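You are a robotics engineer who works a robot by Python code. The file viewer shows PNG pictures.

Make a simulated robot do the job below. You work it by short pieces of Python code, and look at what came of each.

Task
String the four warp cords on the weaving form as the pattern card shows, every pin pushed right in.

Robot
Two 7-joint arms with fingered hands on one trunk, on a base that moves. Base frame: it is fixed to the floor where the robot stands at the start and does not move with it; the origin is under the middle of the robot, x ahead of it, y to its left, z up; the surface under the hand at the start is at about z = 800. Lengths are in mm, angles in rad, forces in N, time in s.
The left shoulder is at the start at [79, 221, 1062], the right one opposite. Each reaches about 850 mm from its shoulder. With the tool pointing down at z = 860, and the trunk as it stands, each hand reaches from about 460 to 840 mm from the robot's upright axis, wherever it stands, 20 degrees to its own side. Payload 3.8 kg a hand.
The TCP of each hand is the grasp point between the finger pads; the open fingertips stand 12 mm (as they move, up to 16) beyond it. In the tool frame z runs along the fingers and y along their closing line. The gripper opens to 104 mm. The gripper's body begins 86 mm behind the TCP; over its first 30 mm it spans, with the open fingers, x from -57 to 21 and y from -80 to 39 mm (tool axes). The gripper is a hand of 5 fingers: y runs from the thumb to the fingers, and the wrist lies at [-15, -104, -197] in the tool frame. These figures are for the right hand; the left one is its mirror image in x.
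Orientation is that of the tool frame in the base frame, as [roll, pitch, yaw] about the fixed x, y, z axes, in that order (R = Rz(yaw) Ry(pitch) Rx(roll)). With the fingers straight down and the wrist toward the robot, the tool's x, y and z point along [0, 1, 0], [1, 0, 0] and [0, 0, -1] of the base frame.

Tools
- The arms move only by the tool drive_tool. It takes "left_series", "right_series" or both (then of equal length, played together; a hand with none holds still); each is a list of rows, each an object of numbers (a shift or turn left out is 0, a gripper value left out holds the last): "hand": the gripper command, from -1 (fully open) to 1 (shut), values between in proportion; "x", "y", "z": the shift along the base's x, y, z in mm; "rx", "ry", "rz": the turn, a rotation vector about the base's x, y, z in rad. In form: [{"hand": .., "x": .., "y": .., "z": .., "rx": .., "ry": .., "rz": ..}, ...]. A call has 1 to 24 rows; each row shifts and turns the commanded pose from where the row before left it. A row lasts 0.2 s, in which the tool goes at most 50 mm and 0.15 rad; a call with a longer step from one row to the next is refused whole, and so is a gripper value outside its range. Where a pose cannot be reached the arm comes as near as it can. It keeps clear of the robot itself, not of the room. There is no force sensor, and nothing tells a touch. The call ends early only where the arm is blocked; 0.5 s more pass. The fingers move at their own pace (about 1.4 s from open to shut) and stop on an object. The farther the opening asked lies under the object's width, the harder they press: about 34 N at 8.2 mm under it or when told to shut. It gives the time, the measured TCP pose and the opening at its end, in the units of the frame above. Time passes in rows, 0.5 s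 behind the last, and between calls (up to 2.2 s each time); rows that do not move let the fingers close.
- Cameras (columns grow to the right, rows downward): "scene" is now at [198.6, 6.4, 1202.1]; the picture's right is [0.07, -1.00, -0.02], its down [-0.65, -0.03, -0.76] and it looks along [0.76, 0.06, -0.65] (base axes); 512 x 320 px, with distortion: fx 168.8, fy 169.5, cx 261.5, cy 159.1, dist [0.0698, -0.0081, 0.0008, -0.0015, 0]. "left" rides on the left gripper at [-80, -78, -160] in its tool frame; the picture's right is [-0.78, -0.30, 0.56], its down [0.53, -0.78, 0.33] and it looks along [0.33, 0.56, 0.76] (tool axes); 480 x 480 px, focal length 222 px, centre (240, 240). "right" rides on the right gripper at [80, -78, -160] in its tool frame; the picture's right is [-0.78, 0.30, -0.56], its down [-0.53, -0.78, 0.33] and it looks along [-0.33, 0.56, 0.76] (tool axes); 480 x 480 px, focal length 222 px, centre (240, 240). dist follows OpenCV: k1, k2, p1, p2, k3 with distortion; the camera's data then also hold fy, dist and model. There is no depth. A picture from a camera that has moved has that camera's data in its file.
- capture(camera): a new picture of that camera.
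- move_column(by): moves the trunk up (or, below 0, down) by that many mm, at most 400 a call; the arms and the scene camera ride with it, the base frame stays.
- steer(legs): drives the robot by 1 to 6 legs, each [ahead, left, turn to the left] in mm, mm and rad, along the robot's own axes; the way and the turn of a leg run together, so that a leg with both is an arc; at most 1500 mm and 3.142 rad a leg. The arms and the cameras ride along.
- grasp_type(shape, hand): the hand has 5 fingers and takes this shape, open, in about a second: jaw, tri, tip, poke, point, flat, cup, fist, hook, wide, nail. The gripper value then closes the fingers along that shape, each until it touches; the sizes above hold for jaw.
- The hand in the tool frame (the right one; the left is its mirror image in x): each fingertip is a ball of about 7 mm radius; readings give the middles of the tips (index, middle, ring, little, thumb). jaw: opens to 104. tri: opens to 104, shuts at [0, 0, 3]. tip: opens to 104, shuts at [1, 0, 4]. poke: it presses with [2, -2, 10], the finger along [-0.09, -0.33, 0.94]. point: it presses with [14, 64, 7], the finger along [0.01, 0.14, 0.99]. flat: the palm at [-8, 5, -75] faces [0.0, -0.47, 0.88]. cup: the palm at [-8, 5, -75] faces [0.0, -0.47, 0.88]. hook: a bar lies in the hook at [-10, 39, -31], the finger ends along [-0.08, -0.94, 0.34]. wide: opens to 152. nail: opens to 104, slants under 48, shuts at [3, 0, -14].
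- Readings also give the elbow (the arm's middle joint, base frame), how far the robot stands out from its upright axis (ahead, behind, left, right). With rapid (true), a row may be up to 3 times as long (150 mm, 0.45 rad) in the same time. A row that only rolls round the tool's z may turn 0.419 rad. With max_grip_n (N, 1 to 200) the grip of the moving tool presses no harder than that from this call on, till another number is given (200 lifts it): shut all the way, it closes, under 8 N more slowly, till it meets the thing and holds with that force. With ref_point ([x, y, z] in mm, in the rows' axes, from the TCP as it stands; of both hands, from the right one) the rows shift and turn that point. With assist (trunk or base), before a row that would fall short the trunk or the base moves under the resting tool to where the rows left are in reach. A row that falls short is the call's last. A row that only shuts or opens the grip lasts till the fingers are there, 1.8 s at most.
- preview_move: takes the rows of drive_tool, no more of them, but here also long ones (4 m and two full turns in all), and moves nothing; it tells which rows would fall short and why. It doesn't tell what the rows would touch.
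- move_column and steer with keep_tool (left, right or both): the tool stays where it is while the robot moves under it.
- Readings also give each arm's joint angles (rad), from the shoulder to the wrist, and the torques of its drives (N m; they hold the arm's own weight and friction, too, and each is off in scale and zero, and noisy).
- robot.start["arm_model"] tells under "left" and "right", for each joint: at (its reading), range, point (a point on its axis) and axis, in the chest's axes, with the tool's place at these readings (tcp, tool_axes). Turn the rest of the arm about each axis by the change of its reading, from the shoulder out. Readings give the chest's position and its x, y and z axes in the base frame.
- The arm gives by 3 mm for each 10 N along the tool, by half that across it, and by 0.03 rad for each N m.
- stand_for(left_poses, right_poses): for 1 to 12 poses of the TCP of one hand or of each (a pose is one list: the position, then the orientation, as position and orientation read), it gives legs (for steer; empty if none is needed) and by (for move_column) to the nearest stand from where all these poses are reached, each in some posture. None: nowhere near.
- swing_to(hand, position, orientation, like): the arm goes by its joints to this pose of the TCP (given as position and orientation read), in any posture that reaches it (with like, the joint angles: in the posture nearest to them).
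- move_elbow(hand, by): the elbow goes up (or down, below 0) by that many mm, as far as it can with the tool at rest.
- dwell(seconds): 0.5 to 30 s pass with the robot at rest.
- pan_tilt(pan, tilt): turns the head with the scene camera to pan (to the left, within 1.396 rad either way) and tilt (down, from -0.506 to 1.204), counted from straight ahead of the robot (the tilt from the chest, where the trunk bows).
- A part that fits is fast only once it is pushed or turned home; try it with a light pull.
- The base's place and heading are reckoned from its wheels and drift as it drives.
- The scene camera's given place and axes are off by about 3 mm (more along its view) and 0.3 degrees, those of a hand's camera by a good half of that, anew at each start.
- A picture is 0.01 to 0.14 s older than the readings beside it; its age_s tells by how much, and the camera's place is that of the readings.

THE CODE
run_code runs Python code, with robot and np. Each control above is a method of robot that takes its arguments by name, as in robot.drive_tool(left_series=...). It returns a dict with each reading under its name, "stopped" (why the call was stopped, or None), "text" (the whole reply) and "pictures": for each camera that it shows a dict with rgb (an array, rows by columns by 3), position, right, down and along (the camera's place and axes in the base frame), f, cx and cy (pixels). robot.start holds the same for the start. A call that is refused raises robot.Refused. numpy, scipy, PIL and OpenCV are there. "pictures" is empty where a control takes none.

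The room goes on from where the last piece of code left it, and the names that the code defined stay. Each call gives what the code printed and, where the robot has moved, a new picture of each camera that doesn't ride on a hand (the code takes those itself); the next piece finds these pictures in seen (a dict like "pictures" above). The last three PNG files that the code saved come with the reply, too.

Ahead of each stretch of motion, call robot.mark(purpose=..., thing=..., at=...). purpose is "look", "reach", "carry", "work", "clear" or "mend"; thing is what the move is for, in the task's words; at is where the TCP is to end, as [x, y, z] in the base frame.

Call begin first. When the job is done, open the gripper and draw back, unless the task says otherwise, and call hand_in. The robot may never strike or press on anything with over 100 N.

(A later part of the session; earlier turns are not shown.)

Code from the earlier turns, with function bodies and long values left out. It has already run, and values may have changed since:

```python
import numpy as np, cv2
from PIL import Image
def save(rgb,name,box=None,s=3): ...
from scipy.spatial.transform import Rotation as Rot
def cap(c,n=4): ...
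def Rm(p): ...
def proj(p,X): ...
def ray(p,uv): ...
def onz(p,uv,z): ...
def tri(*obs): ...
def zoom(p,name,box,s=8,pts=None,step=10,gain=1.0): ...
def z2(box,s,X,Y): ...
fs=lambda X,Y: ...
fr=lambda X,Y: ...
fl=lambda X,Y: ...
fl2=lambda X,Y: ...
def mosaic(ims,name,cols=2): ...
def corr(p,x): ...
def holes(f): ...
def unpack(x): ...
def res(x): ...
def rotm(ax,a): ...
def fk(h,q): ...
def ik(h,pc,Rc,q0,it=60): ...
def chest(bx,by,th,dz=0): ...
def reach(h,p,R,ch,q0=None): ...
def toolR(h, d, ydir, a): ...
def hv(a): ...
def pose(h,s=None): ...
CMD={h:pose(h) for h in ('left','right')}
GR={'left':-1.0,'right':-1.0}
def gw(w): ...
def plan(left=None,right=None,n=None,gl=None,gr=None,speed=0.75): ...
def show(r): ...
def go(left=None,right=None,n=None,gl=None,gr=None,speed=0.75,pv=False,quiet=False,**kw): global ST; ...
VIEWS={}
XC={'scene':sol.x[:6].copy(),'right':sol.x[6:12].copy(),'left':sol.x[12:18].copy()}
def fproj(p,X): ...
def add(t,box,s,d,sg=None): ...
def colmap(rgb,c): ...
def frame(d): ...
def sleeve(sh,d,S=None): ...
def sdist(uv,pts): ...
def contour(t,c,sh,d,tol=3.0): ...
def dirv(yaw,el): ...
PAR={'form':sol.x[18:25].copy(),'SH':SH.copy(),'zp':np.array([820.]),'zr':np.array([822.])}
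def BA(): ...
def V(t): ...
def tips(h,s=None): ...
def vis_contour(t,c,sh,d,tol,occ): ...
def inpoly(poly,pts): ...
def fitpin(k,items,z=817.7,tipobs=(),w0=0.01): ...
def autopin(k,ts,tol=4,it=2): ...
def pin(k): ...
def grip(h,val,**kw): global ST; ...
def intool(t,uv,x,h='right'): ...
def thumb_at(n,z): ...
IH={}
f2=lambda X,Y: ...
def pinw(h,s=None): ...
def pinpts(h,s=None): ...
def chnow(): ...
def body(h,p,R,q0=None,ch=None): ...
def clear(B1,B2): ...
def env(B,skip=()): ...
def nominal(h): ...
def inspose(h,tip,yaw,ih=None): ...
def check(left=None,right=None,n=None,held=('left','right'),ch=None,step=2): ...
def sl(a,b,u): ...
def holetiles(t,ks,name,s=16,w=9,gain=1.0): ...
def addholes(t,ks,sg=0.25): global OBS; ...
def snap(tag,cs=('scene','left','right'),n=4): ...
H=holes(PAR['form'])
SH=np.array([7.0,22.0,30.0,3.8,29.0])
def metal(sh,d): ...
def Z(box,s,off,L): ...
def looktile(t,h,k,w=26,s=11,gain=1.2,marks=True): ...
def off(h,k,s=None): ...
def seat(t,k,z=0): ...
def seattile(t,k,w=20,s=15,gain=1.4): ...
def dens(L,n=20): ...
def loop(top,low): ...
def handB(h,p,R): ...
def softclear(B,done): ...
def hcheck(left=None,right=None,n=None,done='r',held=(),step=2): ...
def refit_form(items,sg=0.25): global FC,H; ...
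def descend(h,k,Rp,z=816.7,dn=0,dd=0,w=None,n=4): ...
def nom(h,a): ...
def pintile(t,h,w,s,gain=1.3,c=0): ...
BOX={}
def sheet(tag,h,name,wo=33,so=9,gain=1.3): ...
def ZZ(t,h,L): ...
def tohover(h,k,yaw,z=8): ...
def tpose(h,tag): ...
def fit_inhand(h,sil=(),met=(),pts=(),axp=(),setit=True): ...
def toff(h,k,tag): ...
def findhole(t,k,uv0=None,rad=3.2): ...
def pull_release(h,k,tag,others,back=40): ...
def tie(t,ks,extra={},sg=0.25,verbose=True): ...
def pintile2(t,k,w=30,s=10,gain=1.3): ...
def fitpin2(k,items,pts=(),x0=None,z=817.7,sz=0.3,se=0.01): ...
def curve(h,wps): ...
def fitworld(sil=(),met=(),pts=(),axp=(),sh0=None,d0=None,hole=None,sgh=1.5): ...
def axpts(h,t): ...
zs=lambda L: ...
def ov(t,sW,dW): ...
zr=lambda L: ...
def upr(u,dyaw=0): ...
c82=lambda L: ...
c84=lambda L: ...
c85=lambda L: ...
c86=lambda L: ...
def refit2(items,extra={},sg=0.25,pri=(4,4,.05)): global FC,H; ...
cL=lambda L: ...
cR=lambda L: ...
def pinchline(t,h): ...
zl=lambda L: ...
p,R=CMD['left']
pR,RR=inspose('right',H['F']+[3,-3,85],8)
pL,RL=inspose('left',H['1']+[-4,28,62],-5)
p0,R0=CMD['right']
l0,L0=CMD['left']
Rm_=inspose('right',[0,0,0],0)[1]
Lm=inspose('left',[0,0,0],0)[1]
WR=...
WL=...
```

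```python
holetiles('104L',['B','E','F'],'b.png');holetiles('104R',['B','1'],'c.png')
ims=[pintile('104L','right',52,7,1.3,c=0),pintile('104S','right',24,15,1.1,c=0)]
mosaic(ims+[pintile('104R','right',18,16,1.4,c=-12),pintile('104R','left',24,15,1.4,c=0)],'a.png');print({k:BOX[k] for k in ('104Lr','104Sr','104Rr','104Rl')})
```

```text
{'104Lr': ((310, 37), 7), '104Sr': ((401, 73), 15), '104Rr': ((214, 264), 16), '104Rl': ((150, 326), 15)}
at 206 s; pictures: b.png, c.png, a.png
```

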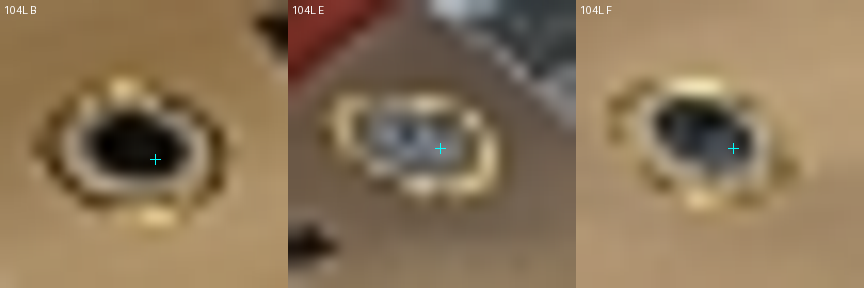

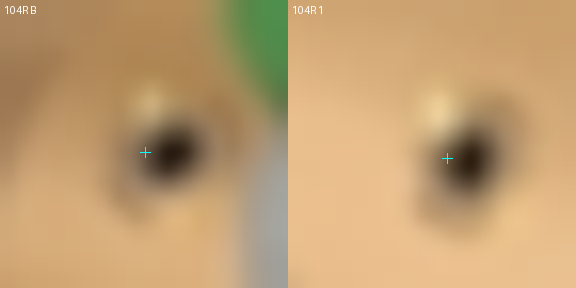

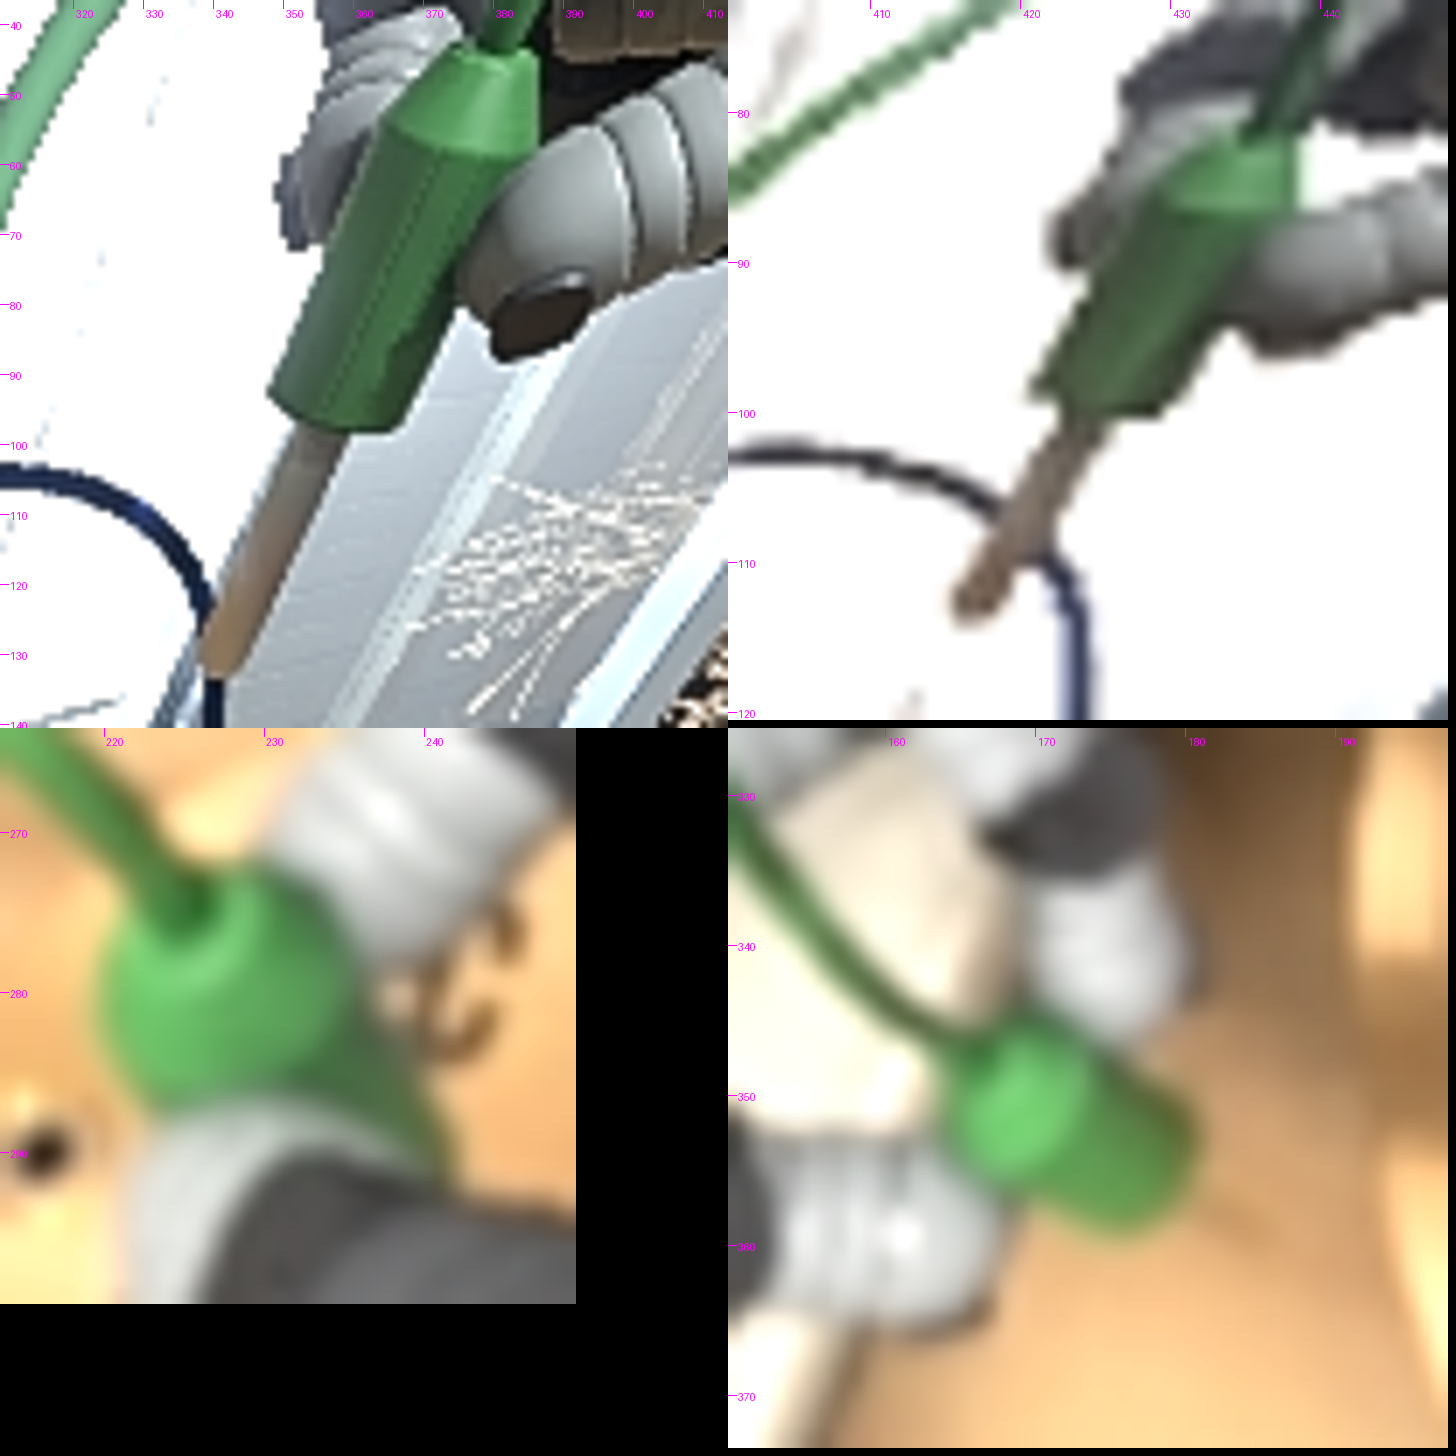

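```python
def tiletoUV(t,k,X,Y,w=9,s=16):
    c=fproj(V(t),H[k])[0];return np.array(z2((int(c[0]-w),int(c[1]-w)),s,X,Y))
ex={'E':tiletoUV('104L','E',125,143),'F':tiletoUV('104L','F',127,137)};print(ex,findhole('104L','B'),tiletoUV('104L','B',133,148))
tie('104L',['B'],extra=ex);tie('104R',['B','1'])
zl=lambda L:Z(BOX['104Lr'][0],7,(0,0),L);zs=lambda L:Z(BOX['104Sr'][0],15,(728,0),L);zr=lambda L:Z(BOX['104Rr'][0],16,(0,728),L)
fit_inhand('right',sil=[('104L',zl([(455,45),(420,80),(385,120),(345,205),(310,290),(268,392),(300,420),(350,432),(393,430),(425,370),(455,305),(537,60),(539,140)])),
  ('104S',zs([(1200,140),(1155,200),(1090,300),(1032,392),(1160,418),(1215,335),(1300,205),(1298,140)])),
  ('104R',zr([(250,868),(310,890),(355,950),(400,1040),(440,1115),(462,1165),(97,1000),(115,1070),(125,920)]))],
 met=[('104L',zl([(298,425),(255,530),(215,620),(347,440),(300,545),(255,645)]))],
 pts=[('104L',SH[4],np.array(zl([(213,678)])[0]),.6),('104S',SH[4],np.array(zs([(965,622)])[0]),.6),('104R',-31,np.array(zr([(185,915)])[0]),.6)],
 axp=[('104S',np.array(zs([(1060,460)])[0]),.5),('104S',np.array(zs([(1000,565)])[0]),.5)])
toff('right','F','104')
for yaw in (8,12):
    p,R=tohover('right','F',yaw,z=9);print(yaw,p);hcheck(None,[(p,R),(p+[0,0,-40],R)],6,done='rby',held=('left','right'),step=1)
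```

```text
{'E': array([300.312, 177.438]), 'F': array([306.438, 204.062])} [232.036 196.665] [231.812 196.75 ]
104L [ 0.865  1.286 -1.232 -0.     0.001  0.009] {'B': [-0.2, -0.1], 'E': [-0.0, 0.0], 'F': [0.3, 0.2]}
104R [-0.903  0.224  0.288  0.001 -0.004 -0.   ] {'B': [-0.2, 0.1], '1': [0.0, -0.0]}
right sh [-12.9  -2.8  15.2] tip [-36.   -3.3  33.9] a,b [39.1 -0.9] grip at 18.6 off [ 0.9 -2.2  1.1] 
 res [-2.  -0.5  0.3  0.8  0.7  0.7  0.2 -0.1  0.2  0.3  0.1 -0.8  2.6  0.9 -0.8 -0.8 -0.5 -1.1 -0.8  0.4  0.7 -0.   0.5  0.  -0.1  0.1  0.3  1.1  0.7 -0.9 -0.3
 -0.9 -0.7 -0.6 -0.3 -0.1  0.5 -0.8 -1.   1.9  0.3  0.3 -0.6 -0.1 -2.1  0.5  0. ]
right F tied tip-hole [ 2.5 -2.1 82.2] shoulder-hole [  2.8  -1.1 112. ] tilt [-0.5 -1.9] tied-read [-0.6  1.6  0.1]
8 [ 653.259 -285.082 1009.727]
 0 | l [ 591. -178.  945.] m0.53 (38, 'idip', 'top') (44, 'midp', 'y') | r [ 656. -287. 1071.] m0.39 (51, 'pin', 'pinA') (18, 'pin', 'r') (126, 'ipip', 'pin') span 171
 1 | l [ 591. -178.  945.] m0.53 (38, 'idip', 'top') (44, 'midp', 'y') | r [ 654. -286. 1049.] m0.37 (42, 'pin', 'pinA') (16, 'ttip', 'r') (116, 'idip', 'pin') span 155
 2 | l [ 591. -178.  945.] m0.53 (38, 'idip', 'top') (44, 'midp', 'y') | r [ 653. -285. 1026.] m0.35 (24, 'pin', 'top') (3, 'ttip', 'r') (108, 'idip', 'pin') span 141
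 3 | l [ 591. -178.  945.] m0.53 (38, 'idip', 'top') (44, 'midp', 'y') | r [ 653. -285. 1004.] m0.31 (2, 'pin', 'top') (-2, 'thumb', 'r') (103, 'itip', 'pin') span 130
 4 | l [ 591. -178.  945.] m0.53 (38, 'idip', 'top') (44, 'midp', 'y') | r [ 653. -285.  981.] m0.28 (-17, 'pin', 'top') (2, 'thumb', 'r') (102, 'itip', 'pin') span 122
 5 | l [ 591. -178.  945.] m0.53 (38, 'idip', 'top') (44, 'midp', 'y') | r [ 653. -285.  970.] m0.26 (-15, 'pin', 'top') (1, 'thumb2', 'r') (99, 'itip', 'ttip') span 119
12 [ 653.479 -284.867 1009.727]
 0 | l [ 591. -178.  945.] m0.53 (38, 'idip', 'top') (44, 'midp', 'y') | r [ 656. -287. 1071.] m0.38 (51, 'pin', 'pinA') (18, 'pin', 'r') (126, 'ipip', 'pin') span 171
 1 | l [ 591. -178.  945.] m0.53 (38, 'idip', 'top') (44, 'midp', 'y') | r [ 655. -286. 1049.] m0.34 (42, 'pin', 'pinA') (17, 'pin', 'r') (116, 'idip', 'pin') span 155
 2 | l [ 591. -178.  945.] m0.53 (38, 'idip', 'top') (44, 'midp', 'y') | r [ 654. -285. 1026.] m0.29 (24, 'pin', 'top') (4, 'ttip', 'r') (108, 'idip', 'pin') span 141
 3 | l [ 591. -178.  945.] m0.53 (38, 'idip', 'top') (44, 'midp', 'y') | r [ 653. -285. 1004.] m0.25 (2, 'pin', 'top') (0, 'thumb', 'r') (103, 'itip', 'pin') span 130
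 4 | l [ 591. -178.  945.] m0.53 (38, 'idip', 'top') (44, 'midp', 'y') | r [ 653. -285.  981.] m0.21 (-17, 'pin', 'top') (3, 'litp', 'b') (102, 'itip', 'pin') span 122
 5 | l [ 591. -178.  945.] m0.53 (38, 'idip', 'top') (44, 'midp', 'y') | r [ 653. -285.  970.] m0.20 (-15, 'pin', 'top') (4, 'litp', 'b') (100, 'itip', 'ttip') span 119
at 206 s; pictures: none, as the robot has not moved
```

```python
def tiletoUV(t,k,X,Y,w=9,s=16):
    c=fproj(V(t),H[k])[0];return np.array(z2((int(round(c[0]))-w,int(round(c[1]))-w),s,X,Y))
PAR['v104L']=np.zeros(6)
ex={'E':tiletoUV('104L','E',125,143),'F':tiletoUV('104L','F',127,137)};print(ex)
tie('104L',['B'],extra=ex)
fit_inhand('right',sil=[('104L',zl([(455,45),(420,80),(385,120),(345,205),(310,290),(268,392),(300,420),(350,432),(393,430),(425,370),(455,305),(537,60),(539,140)])),
  ('104S',zs([(1200,140),(1155,200),(1090,300),(1032,392),(1160,418),(1215,335),(1300,205),(1298,140)])),
  ('104R',zr([(250,868),(310,890),(355,950),(400,1040),(440,1115),(462,1165),(97,1000),(115,1070),(125,920)]))],
 met=[('104L',zl([(298,425),(255,530),(215,620),(347,440),(300,545),(255,645)]))],
 pts=[('104L',SH[4],np.array(zl([(213,678)])[0]),.6),('104S',SH[4],np.array(zs([(965,622)])[0]),.6),('104R',-31,np.array(zr([(185,915)])[0]),.6)],
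 axp=[('104S',np.array(zs([(1060,460)])[0]),.5),('104S',np.array(zs([(1000,565)])[0]),.5)])
toff('right','F','104')
p,R=tohover('right','F',12,z=9);print(p)
print(robot.preview_move(**plan(None,[(p,R),(p+[0,0,-48],R)],6)[0])['text'][:200])
```

```text
{'E': array([300.312, 178.438]), 'F': array([306.438, 205.062])}
104L [ 0.445  1.587 -1.329  0.002  0.004  0.   ] {'B': [-0.1, 0.1], 'E': [0.0, -0.1], 'F': [0.1, 0.0]}
right sh [-12.2  -2.   14.9] tip [-35.4  -2.3  33.5] a,b [38.7 -0.6] grip at 17.9 off [ 1.2 -1.5  1.4] 
 res [-0.9  0.5  1.2  1.5  1.3  1.1 -0.2 -0.7 -0.4 -0.2 -0.5 -1.6  1.9 -0.1 -1.8 -1.7 -1.3 -0.2  0.   1.1  0.2 -1.4 -0.6 -0.2 -0.4 -0.3  0.6  0.2  1.  -2.1  0.1
 -0.7 -0.6 -1.  -0.5 -0.   0.4 -0.7 -1.3  1.  -0.7 -1.6  0.4  0.8 -1.4  0.6  0. ]
right F tied tip-hole [ 3.5 -1.8 83. ] shoulder-hole [  3.5  -0.6 112.7] tilt [-0.1 -2.2] tied-read [-0.6  1.6  0.1]
[ 652.939 -285.432 1008.97 ]
every row is in reach
right fingertips at the last pose, as now bent (base frame): [[665.0, -281.0, 960.0], [663.0, -337.0, 991.0], [665.0, -353.0, 983.0], [665.0, -364.0, 977.0], [643.0, -287.0, 960.
at 206 s; pictures: scene
```

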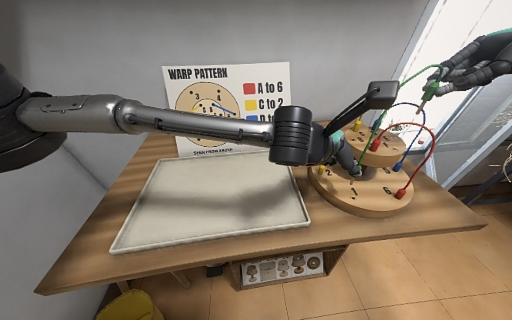

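```python
p,R=tohover('right','F',12,z=7);p=p+[0.6,-1.0,0]
p0,R0=CMD['right']
robot.mark(purpose='carry',thing='green pin: over hole F',at=list(p))
r=go(right=[((p0+p)/2+[5,0,-5],sl(R0,R,.8)),(p,R)],n=7)
snap('105',n=6)
BXH=holetiles('105L',['B','E','F'],'b.png')
mosaic([looktile('105L','right','F',w=32,s=11,gain=1.3),looktile('105S','right','F',w=20,s=17,gain=1.1)],'a.png')
zoom(VIEWS['105R'],'c.png',(100,180,340,420),3);
```

```text
t 207.3 stopped None
left [ 591.7 -177.2  943.7] err [ 0.7  0.9 -1.3] [-0.001 -0.002  0.002] w 15.4 idx [-0.8, 12.0, 2.7] th [0.4, -11.5, 1.7] q [2.009, 0.41, -1.707, 1.99, 0.885, -0.84, 2.112] tq [13.7, 1.05, 7.62, -0.68, -0.61, 0.49, -0.12]
right [ 652.9 -289.3 1008.1] err [-0.6 -2.9  1.1] [ 0.    -0.003 -0.   ] w 11.8 idx [1.0, 11.0, 3.1] th [0.0, -11.1, 1.8] q [1.047, 1.318, -0.517, 1.655, -0.97, 1.126, -2.878] tq [10.12, 7.0, 7.73, 0.29, 0.42, -0.64, 0.02]
chest [152.3, -8.8, 1073.8] base [111.7, -8.0, -0.003]
105L right F box (284, 161) s 11
105S right F box (379, 122) s 17
at 207 s; pictures: scene, b.png, a.png, c.png
```

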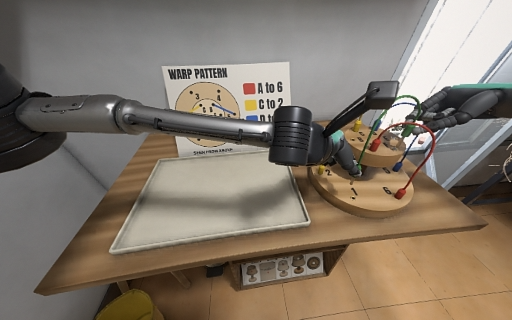

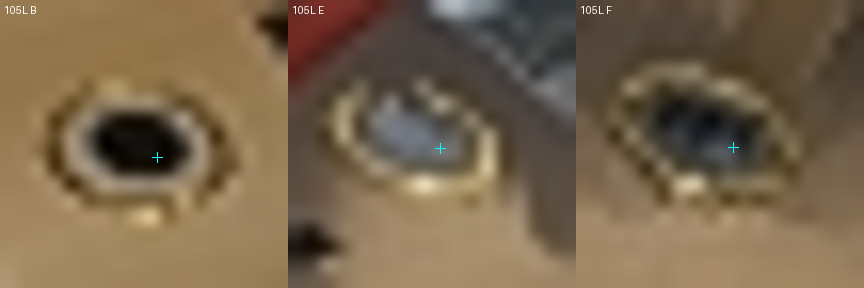

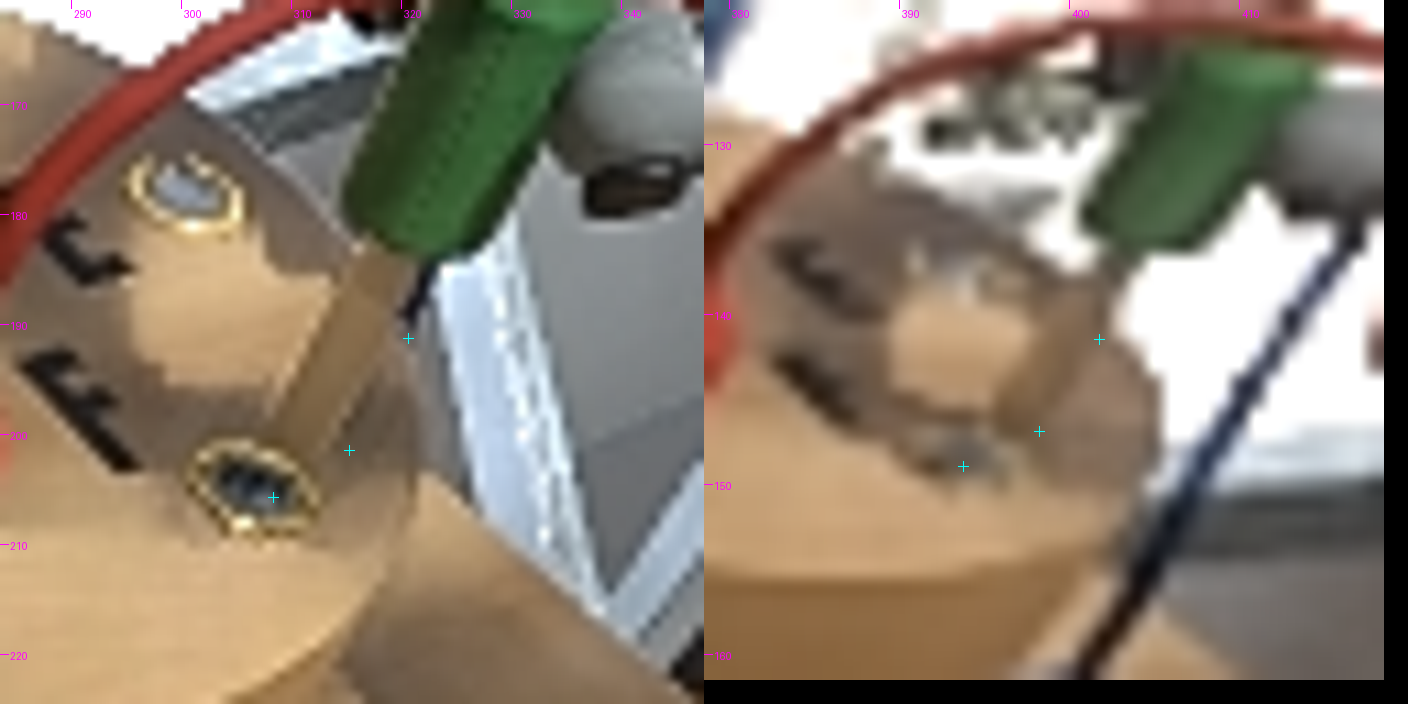

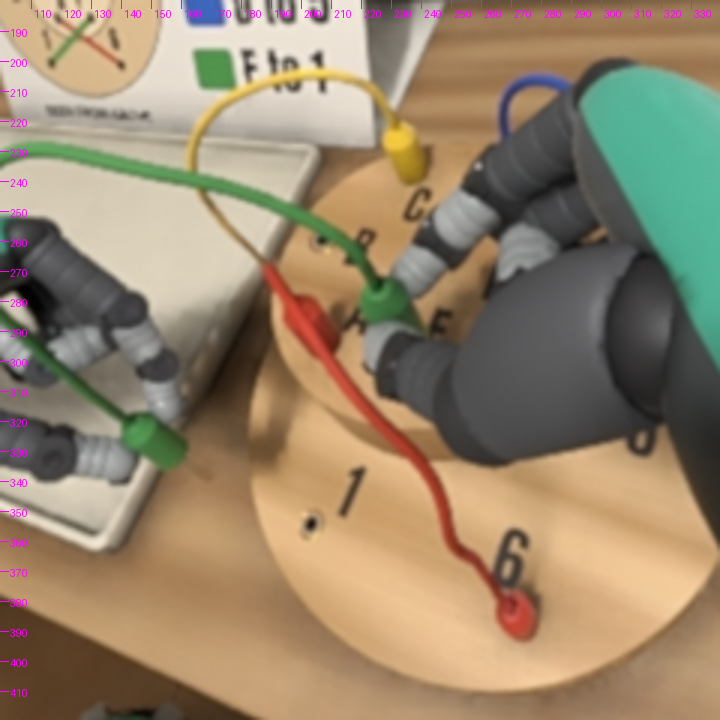

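```python
ex={'E':tiletoUV('105L','E',127,143),'F':tiletoUV('105L','F',128,133)}
tie('105L',['B'],extra=ex);tie('105R',['1'])
zl=lambda L:Z((284,161),11,(0,0),L);zs=lambda L:Z((379,122),17,(704,0),L)
tie('105S',[],extra={'F':np.array(zs([(960,460)])[0])})
a,b=fitworld(sil=[('105L',zl([(415,20),(385,85),(350,170),(342,205),(375,245),(430,260),(480,245),(510,200),(545,130)])),('105S',zs([(1185,65),(1130,140),(1080,215),(1130,250),(1200,245),(1250,185),(1315,75)]))],
 met=[('105L',zl([(358,255),(315,340),(278,410),(405,275),(365,355),(325,425)]))],
 pts=[('105S',SH[4],np.array(zs([(1008,422)])[0]),.6),('105L',SH[4],np.array(zl([(292,450)])[0]),1.)],axp=[('105S',zs([(1085,305)])[0],.5),('105S',zs([(1030,390)])[0],.5)],sh0=H['F']+[0,0,37],d0=np.array([0,0,-1.]))
print('tip-hole',a+b*SH[4]-H['F'],'sh',a-H['F'])
toff('right','F','105')
mosaic([zoom(VIEWS['105L'],None,(284,161,348,225),11,gain=1.3,pts=np.vstack([ov('105L',a,b),fproj(V('105L'),[H['F']])])),zoom(VIEWS['105S'],None,(379,122,419,162),17,gain=1.1,pts=np.vstack([ov('105S',a,b),fproj(V('105S'),[H['F']])]))],'a.png')
```

```text
105L [ 0.624  1.821 -1.378  0.003  0.003  0.001] {'B': [-0.1, 0.0], 'E': [-0.0, -0.2], 'F': [0.1, 0.1]}
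105R [-0.12   0.073 -0.222 -0.001 -0.006  0.004] {'1': [-0.1, 0.0]}
105S [ 0.14   0.399 -0.084 -0.001  0.     0.   ] {'F': [0.0, 0.1]}
sh [ 655.  -286.7  984.5] d [ 0.024  0.004 -1.   ] tilt 1.4 az -170.0 tip-hole  
 [ 1.3  1.   0.1  0.1  0.5  0.   0.4  1.   0.4 -0.8 -0.8 -0.8 -2.3 -0.7 -0.1  0.3 -0.6 -0.7 -0.6 -1.2 -0.7 -1.  -0.5  0.8 -0.1 -0.9 -0.2  0. ]
tip-hole [ 2.616 -4.895  3.422] sh [ 1.887 -5.027 33.16 ]
right F tied tip-hole [-4.  -2.9  8.5] shoulder-hole [-4.  -3.  38.3] tilt [-0.1  0.3] tied-read [-1.1  0.9  0.4]
at 207 s; pictures: a.png
```

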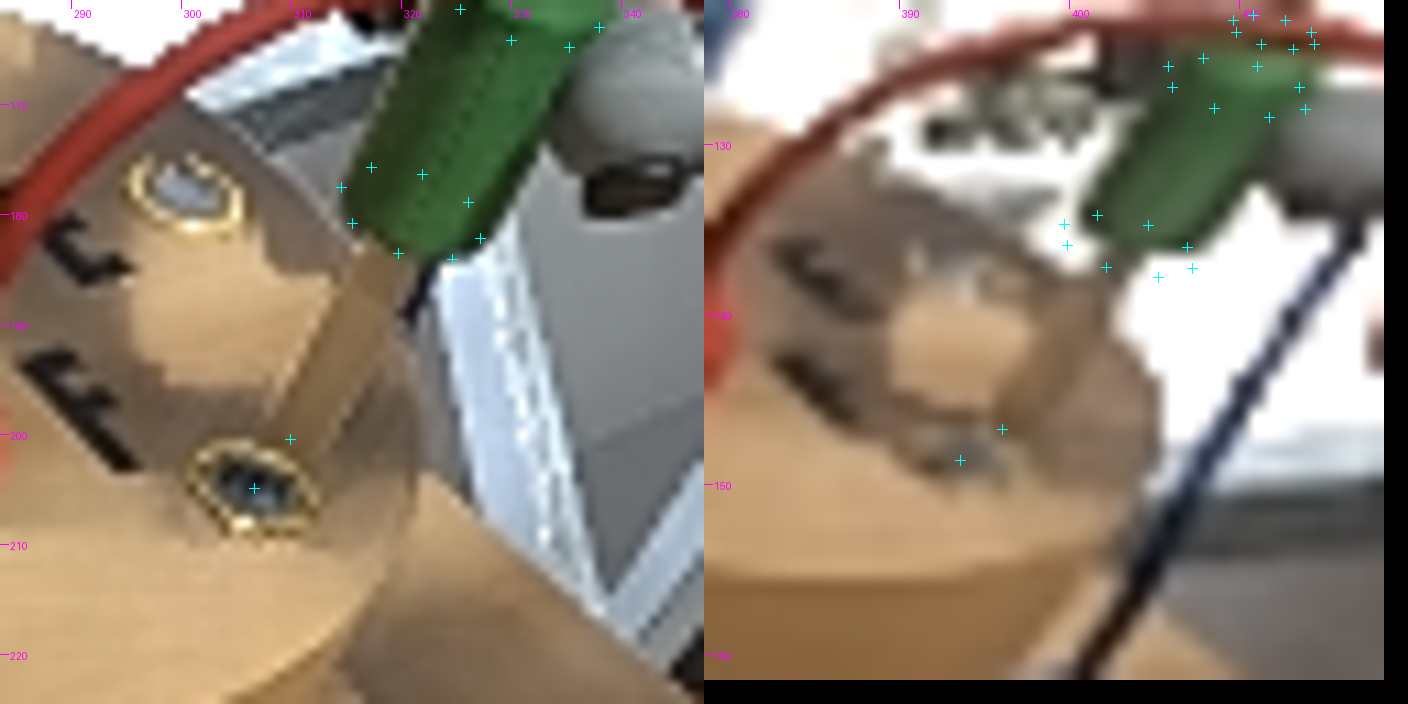

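```python
holetiles('105R',['B','1'],'b.png')
PAR['v105R']=np.zeros(6);tie('105R',['1','B'])
pintile('105R','right',18,16,1.4,c=-12).save('a.png');print(BOX['105Rr'])
toff('right','F','105')
for z in (5,6.5,8,9.5):print(z,(onz(V('105L'),np.array(zl([(290,442)])[0]),H['F'][2]+z)-H['F']).round(1),(onz(V('105S'),np.array(zs([(1006,424)])[0]),H['F'][2]+z)-H['F']).round(1))
```

```text
105R [-2.503  1.217  0.26   0.001 -0.003 -0.002] {'1': [0.0, -0.1], 'B': [-0.1, 0.1]}
((217, 268), 16)
right F tied tip-hole [-4.8 -1.6  8. ] shoulder-hole [-4.9 -1.7 37.8] tilt [0.2 0.1] tied-read [-2.1  2.4 -0.1]
5 [ 1. -3.  5.] [ 1.8 -4.1  5. ]
6.5 [-0.3 -1.5  6.5] [-0.3 -2.4  6.5]
8 [-1.6  0.1  8. ] [-2.4 -0.7  8. ]
9.5 [-2.8  1.6  9.5] [-4.5  1.1  9.5]
at 207 s; pictures: b.png, a.png
```

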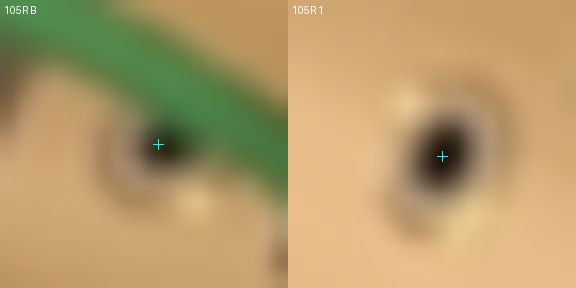

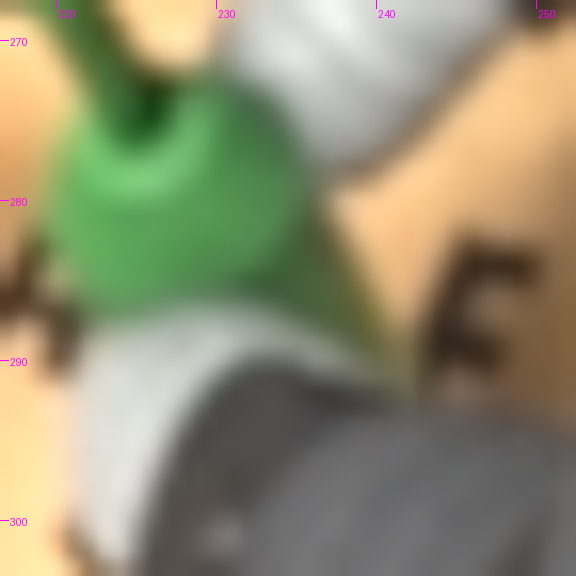

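```python
p,R=CMD['right'];p2=p+[1.3,0.3,-6]
r=go(right=[(p2,R)],n=3)
snap('106',n=6);PAR['v106L']=PAR['v105L'].copy()
mosaic([zoom(VIEWS['106L'],None,(290,175,334,219),16,gain=1.5,pts=fproj(V('106L'),[H['F']+[0,0,z] for z in (0,10,20,30)])),zoom(VIEWS['106S'],None,(382,128,412,158),23,gain=1.2,pts=fproj(corr(VIEWS['106S'],XC['scene']+PAR['v105S']),[H['F']+[0,0,z] for z in (0,10,20,30)]))],'a.png')
```

```text
t 208.2 stopped None
left [ 591.7 -177.2  943.5] err [ 0.7  0.9 -1.5] [-0.001 -0.002  0.002] w 15.4 idx [-0.8, 12.0, 2.7] th [0.4, -11.5, 1.7] q [2.007, 0.41, -1.709, 1.99, 0.883, -0.838, 2.112] tq [14.22, 0.67, 7.75, -0.55, -0.55, 0.49, -0.13]
right [ 655.9 -287.6 1000.2] err [ 1.1 -1.5 -0.8] [-0.    -0.001  0.   ] w 11.9 idx [1.0, 11.0, 3.1] th [0.0, -11.1, 1.8] q [1.059, 1.316, -0.552, 1.648, -0.963, 1.112, -2.896] tq [10.12, 7.04, 8.16, 0.56, 0.48, -0.61, 0.03]
chest [151.7, -7.9, 1073.5] base [111.7, -8.0, -0.003]
at 208 s; pictures: scene, a.png
```

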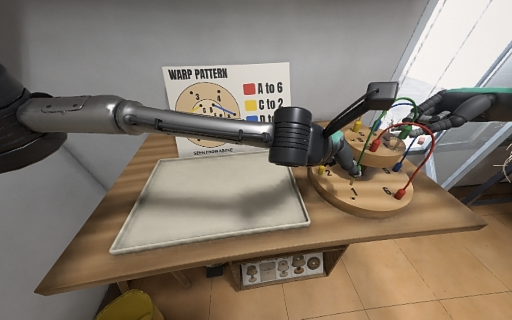

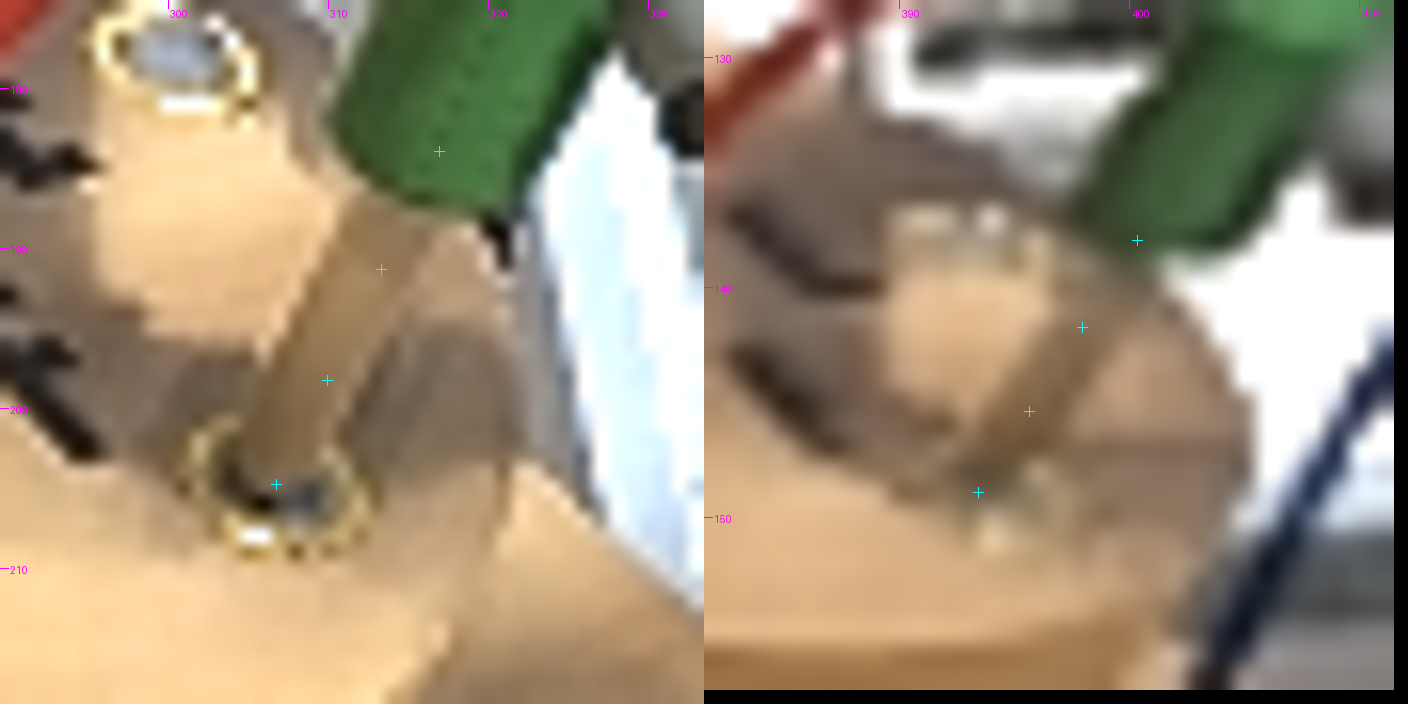

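```python
p,R=CMD['right'];p2=p+[-0.5,-0.2,-11]
robot.mark(purpose='work',thing='green pin: push home in hole F',at=list(p+[0,0,-31]))
r=go(right=[(p2,R)],n=5)
snap('107',n=6);PAR['v107L']=PAR['v105L'].copy()
mosaic([zoom(VIEWS['107L'],None,(290,168,340,218),14,gain=1.5,pts=fproj(V('107L'),[H['F']+[0,0,z] for z in (0,10,20,30,40,50)])),zoom(VIEWS['107R'],None,(207,257,257,307),14,gain=1.3,pts=pinchline('107R','right'))],'a.png')
```

```text
t 209.7 stopped None
left [ 591.9 -177.2  943.6] err [ 0.9  0.9 -1.4] [-0.001 -0.002  0.002] w 15.8 idx [-0.8, 12.0, 2.7] th [0.4, -11.5, 1.7] q [2.007, 0.41, -1.707, 1.99, 0.883, -0.838, 2.112] tq [14.2, 1.26, 7.72, -0.7, -0.51, 0.52, -0.13]
right [ 656.1 -288.2  990.3] err [ 1.8 -1.9  0.3] [ 0.002 -0.     0.001] w 9.5 idx [1.9, 4.2, 0.6] th [1.1, -5.5, 1.1] q [1.031, 1.321, -0.553, 1.651, -0.956, 1.089, -2.918] tq [9.99, 7.92, 8.19, 0.69, 0.47, -0.56, 0.08]
chest [151.9, -7.8, 1073.4] base [111.8, -8.0, -0.003]
at 211 s; pictures: scene, a.png
```

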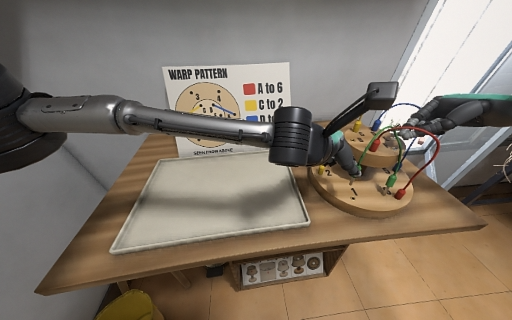

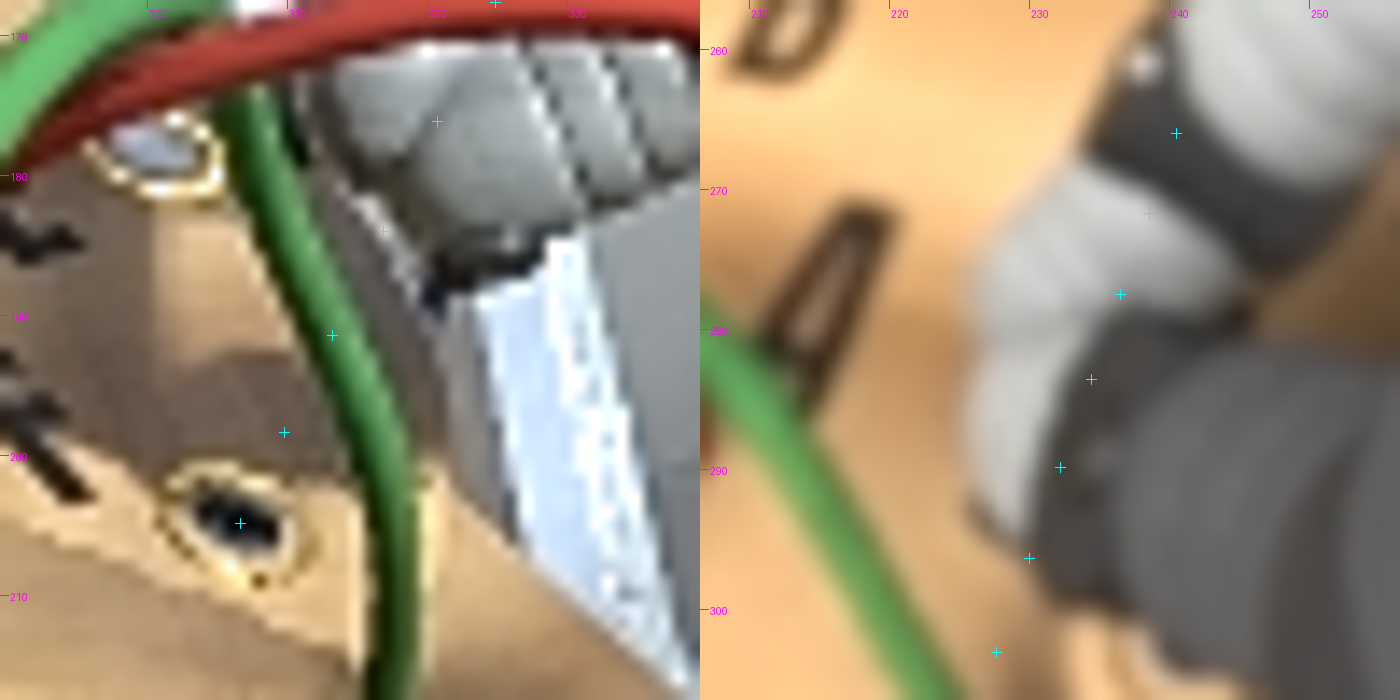

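```python
r=robot.drive_tool(right_series=[{'hand':gw(12)},{'hand':gw(24)},{'hand':gw(24)}],max_grip_n=15);ST=r;GR['right']=gw(24)
ST=robot.dwell(seconds=1.5)
snap('108',n=4);PAR['v108L']=PAR['v105L'].copy()
mosaic([zoom(VIEWS['108L'],None,(190,110,430,350),3,gain=1.2),zoom(VIEWS['108R'],None,(90,200,330,440),3,gain=1.1)],'a.png')
zoom(VIEWS['108S'],'b.png',(325,95,455,225),7,gain=1.1);show(ST)
```

```text
t 214.2 stopped None
left [ 591.7 -177.2  943.7] err [ 0.7  0.9 -1.3] [-0.001 -0.002  0.002] w 15.8 idx [-0.8, 12.0, 2.7] th [0.4, -11.5, 1.7] q [2.007, 0.41, -1.707, 1.99, 0.883, -0.838, 2.112] tq [13.96, 1.07, 7.6, -0.67, -0.56, 0.51, -0.12]
right [ 655.9 -288.4  990.4] err [ 1.6 -2.1  0.4] [-0.001  0.002 -0.001] w 22.2 idx [0.5, 19.1, 3.7] th [-0.3, -19.3, 3.0] q [1.031, 1.321, -0.553, 1.651, -0.956, 1.089, -2.918] tq [9.49, 7.48, 8.27, 0.48, 0.5, -0.63, 0.05]
chest [151.6, -7.8, 1073.6] base [111.7, -8.0, -0.003]
at 214 s; pictures: scene, a.png, b.png
```

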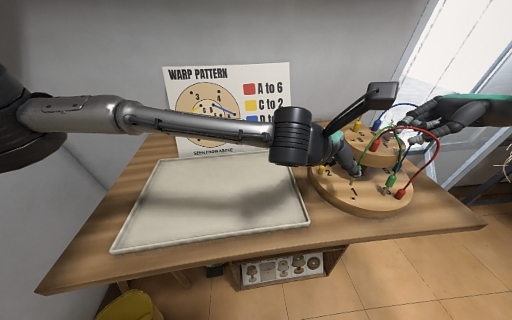

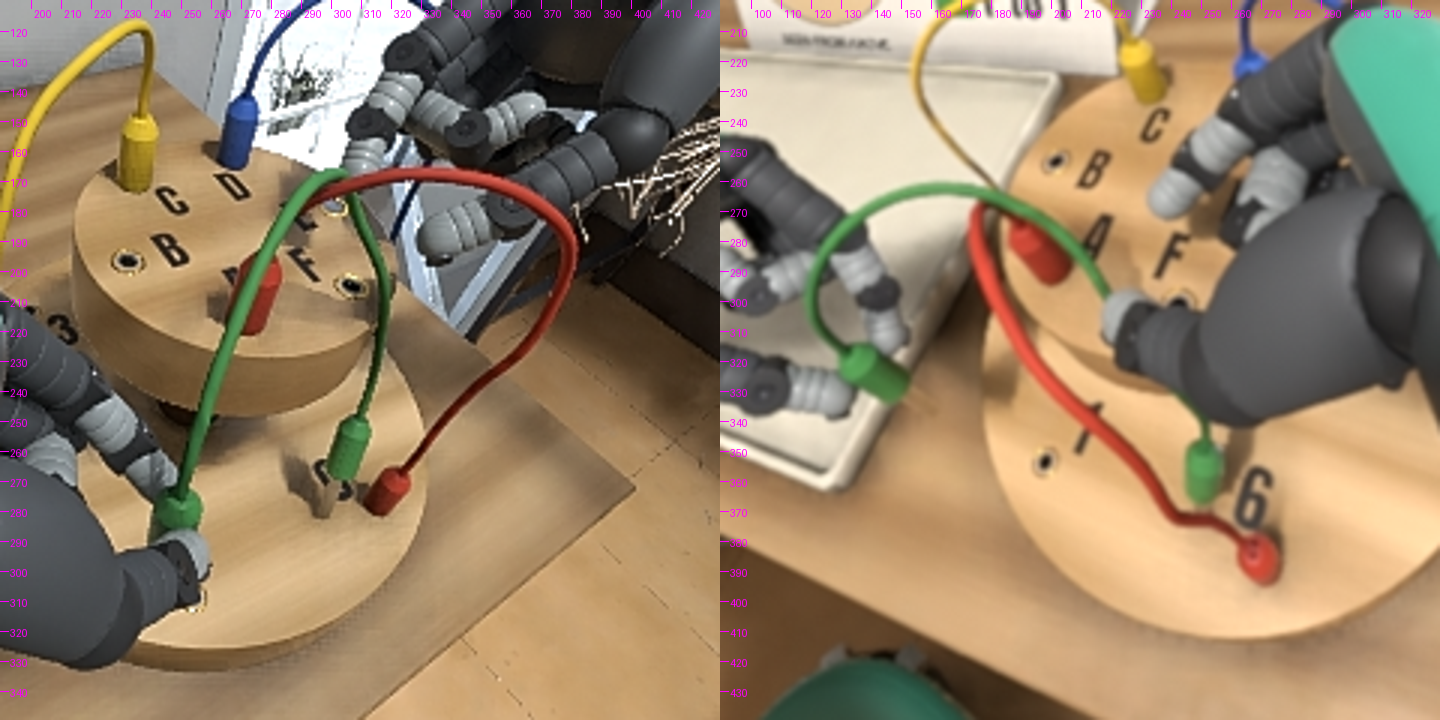

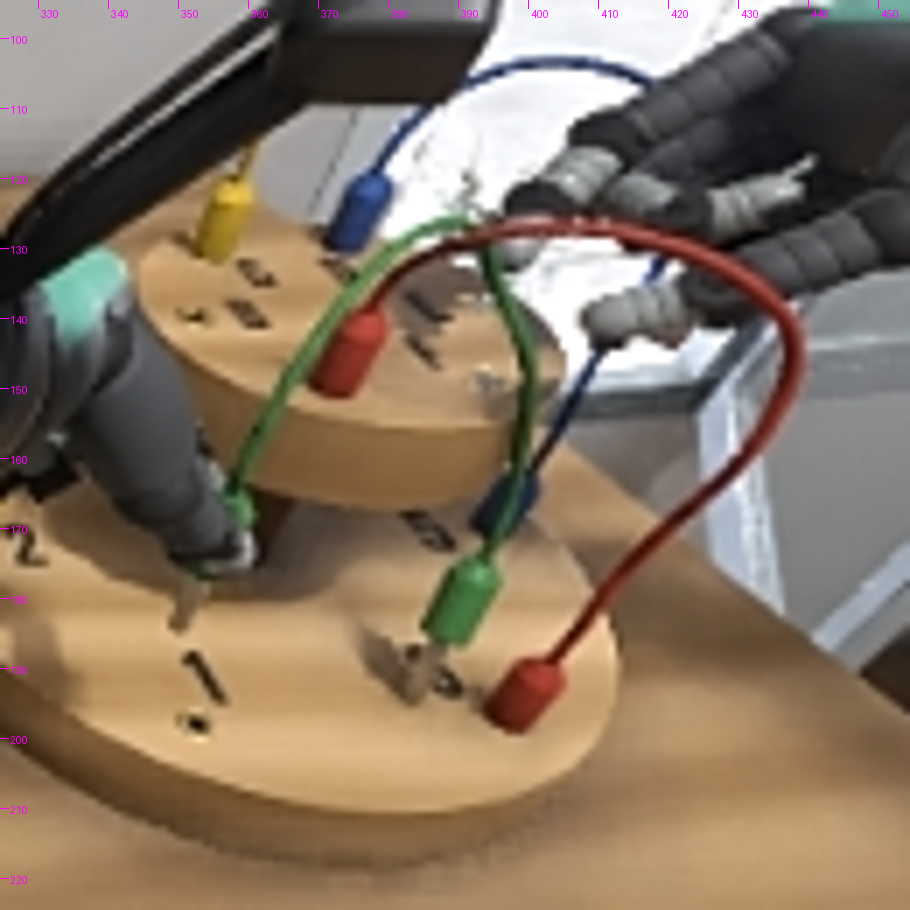

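```python
tie('108R',['1','B']);
def tri2(*obs):
    A_=np.zeros((3,3));b_=np.zeros(3)
    for t,uv in obs:
        c=V(t);r_=ray(c,np.array(uv,float));r_=r_/np.linalg.norm(r_);M=np.eye(3)-np.outer(r_,r_);A_+=M;b_+=M@c['position']
    return np.linalg.solve(A_,b_)
print('back',tri2(('108L',(308.5,249.5)),('108R',(251.2,347.8)),('108S',(393.8,174.5))))
print('tip',onz(V('108L'),np.array([296.8,281.2]),837),onz(V('108S'),np.array([383.4,194.5]),837))
print('cross',tri2(('108L',(296,170)),('108R',(178,264))))
for tilt in (15,25,35):
  for yaw in (0,10):
    R=Rot.from_rotvec(hv(np.radians(yaw))*np.radians(tilt)).as_matrix()@inspose('left',[0,0,0],yaw)[1]
    print(tilt,yaw,'pin dir',(R@IH['left'][1]).round(2),[np.round(body('left',np.array(p),R)[1:],2).tolist() for p in ([600,-185,1070],[630,-240,1160],[640,-240,1200],[650,-220,1230])])
p,R=CMD['right']
for q_ in ([662,-322,1020],[668,-345,1045],[672,-350,1060]):
    B=handB('right',np.array(q_),R);print(q_,softclear(B,'r')[1],softclear(B,'b')[1],body('right',np.array(q_),R)[2])
```

```text
108R [-1.094  0.74  -0.206 -0.    -0.002 -0.001] {'1': [0.0, -0.0], 'B': [-0.1, 0.1]}
back [ 626.43 -292.57  895.6 ]
tip [ 610.3   -285.976  837.   ] [ 612.745 -289.607  837.   ]
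cross [ 643.734 -238.541 1011.052]
15 0 pin dir [ 0.    0.26 -0.97] [[0.0, 0.59], [0.0, 0.31], [0.0, 0.24], [0.0, 0.24]]
15 10 pin dir [-0.04  0.25 -0.97] [[0.0, 0.54], [0.0, 0.27], [0.0, 0.2], [0.0, 0.2]]
25 0 pin dir [ 0.    0.42 -0.91] [[0.0, 0.49], [0.0, 0.18], [0.0, 0.08], [0.0, 0.05]]
25 10 pin dir [-0.07  0.42 -0.91] [[0.0, 0.44], [0.0, 0.12], [0.0, 0.01], [0.07, 0.0]]
35 0 pin dir [ 0.    0.57 -0.82] [[0.0, 0.38], [0.0, 0.01], [0.25, 0.0], [0.44, 0.0]]
35 10 pin dir [-0.1   0.56 -0.82] [[0.0, 0.32], [0.18, 0.0], [0.92, 0.0], [0.61, 0.0]]
[662, -322, 1020] (27, 'ttip', 'r') (16, 'midp', 'b') 0.1780011637551464
[668, -345, 1045] (56, 'ttip', 'r') (34, 'idip', 'b') 0.14693133639438738
[672, -350, 1060] (69, 'ttip', 'r') (43, 'itip', 'b') 0.1445315699153773
at 214 s; pictures: none, as the robot has not moved
```

```python
def Ltilt(tilt,yaw):return Rot.from_rotvec(hv(np.radians(yaw))*np.radians(tilt)).as_matrix()@inspose('left',[0,0,0],yaw)[1]
p0,R0=CMD['right'];l0,L0=CMD['left'];pw=np.array([666,-338,1038.])
WR=[(p0+[6,-22,20],R0,3),(pw,R0,7),(pw,R0,20)]
WL=[(l0+[1,-1,14],L0,3),([598,-186,1040],Ltilt(6,-3),9),([618,-220,1115],Ltilt(12,0),15),([634,-242,1150],Ltilt(15,0),20)]
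hcheck(WL,WR,20,done='rby',held=('left',),step=3)
txt=robot.preview_move(**plan(WL,WR,20)[0])['text'];print(txt[:150])
if 'every row is in reach' in txt:
    robot.mark(purpose='mend',thing='green cord: hoist the slipped pin back to hole F',at=[650,-225,1190])
    r=go(WL,WR,20)
    snap('109',n=2)
    mosaic([zoom(VIEWS['109L'],None,(150,190,390,430),3,gain=1.2),zoom(VIEWS['109R'],None,(60,130,360,430),2,gain=1.1)],'a.png')
    zoom(VIEWS['109S'],'b.png',(320,0,470,220),4,gain=1.1)
```

```text
0 | l [ 591. -178.  946.] m0.53 (38, 'idip', 'top') (44, 'midp', 'y') | r [ 655. -289.  992.] m0.22 (31, 'ttip', 'top') (0, 'litp', 'b') (111, 'idip', 'ttip') 
 3 | l [ 592. -179.  962.] m0.54 (41, 'idip', 'top') (44, 'midp', 'y') | r [ 661. -312. 1013.] m0.19 (52, 'ttip', 'top') (7, 'midp', 'b') (133, 'idip', 'ttip') 
 6 | l [ 595. -182. 1006.] m0.61 (49, 'itip', 'pinA') (52, 'midp', 'y') | r [ 666. -338. 1038.] m0.16 (78, 'itip', 'top') (28, 'idip', 'b') (149, 'itip', 'ttip') 
 9 | l [ 600. -189. 1053.] m0.65 (58, 'pin', 'pinA') (63, 'itip', 'r') | r [ 666. -338. 1038.] m0.16 (79, 'itip', 'top') (28, 'idip', 'b') (139, 'itip', 'ttip') 
12 | l [ 612. -210. 1097.] m0.53 (66, 'pin', 'pinA') (58, 'pin', 'r') | r [ 666. -338. 1038.] m0.16 (79, 'itip', 'top') (28, 'idip', 'b') (128, 'itip', 'ttip') 
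15 | l [ 623. -228. 1128.] m0.41 (88, 'pin', 'pinA') (68, 'pin', 'r') | r [ 666. -338. 1038.] m0.16 (79, 'itip', 'top') (28, 'idip', 'b') (121, 'pin', 'ttip') 
18 | l [ 633. -241. 1148.] m0.32 (106, 'pin', 'pinA') (81, 'pin', 'r') | r [ 666. -338. 1038.] m0.16 (79, 'itip', 'top') (28, 'idip', 'b') (118, 'pin', 'ttip') 
19 | l [ 634. -242. 1150.] m0.31 (108, 'pin', 'pinA') (82, 'pin', 'r') | r [ 666. -338. 1038.] m0.16 (79, 'itip', 'top') (28, 'idip', 'b') (118, 'pin', 'ttip') 
every row is in reach
left fingertips at the last pose, as now bent (base frame): [[647.0, -244.0, 1146.0], [633.0, -207.0, 1197.0], [630.0, -188.0, 1
t 218.6 stopped None
left [ 634.9 -240.5 1149.5] err [ 0.9  1.5 -0.5] [ 0.003  0.003 -0.   ] w 14.1 idx [-0.8, 12.0, 2.7] th [-0.8, -13.4, 3.2] q [2.367, -0.061, -1.47, 1.185, 1.524, -1.257, 1.525] tq [14.16, 5.15, 5.82, -2.27, -0.56, 0.74, -0.05]
right [ 668.4 -338.9 1039.1] err [ 2.4 -0.9  1.1] [-0.001  0.    -0.   ] w 22.2 idx [0.5, 19.1, 3.7] th [-0.3, -19.3, 3.0] q [1.208, 1.237, -0.538, 1.421, -1.002, 1.323, -2.934] tq [10.26, 6.71, 7.46, 1.25, 0.59, -0.62, 0.08]
chest [151.5, -8.0, 1076.1] base [111.7, -8.0, -0.003]
at 220 s; pictures: scene, a.png, b.png
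```

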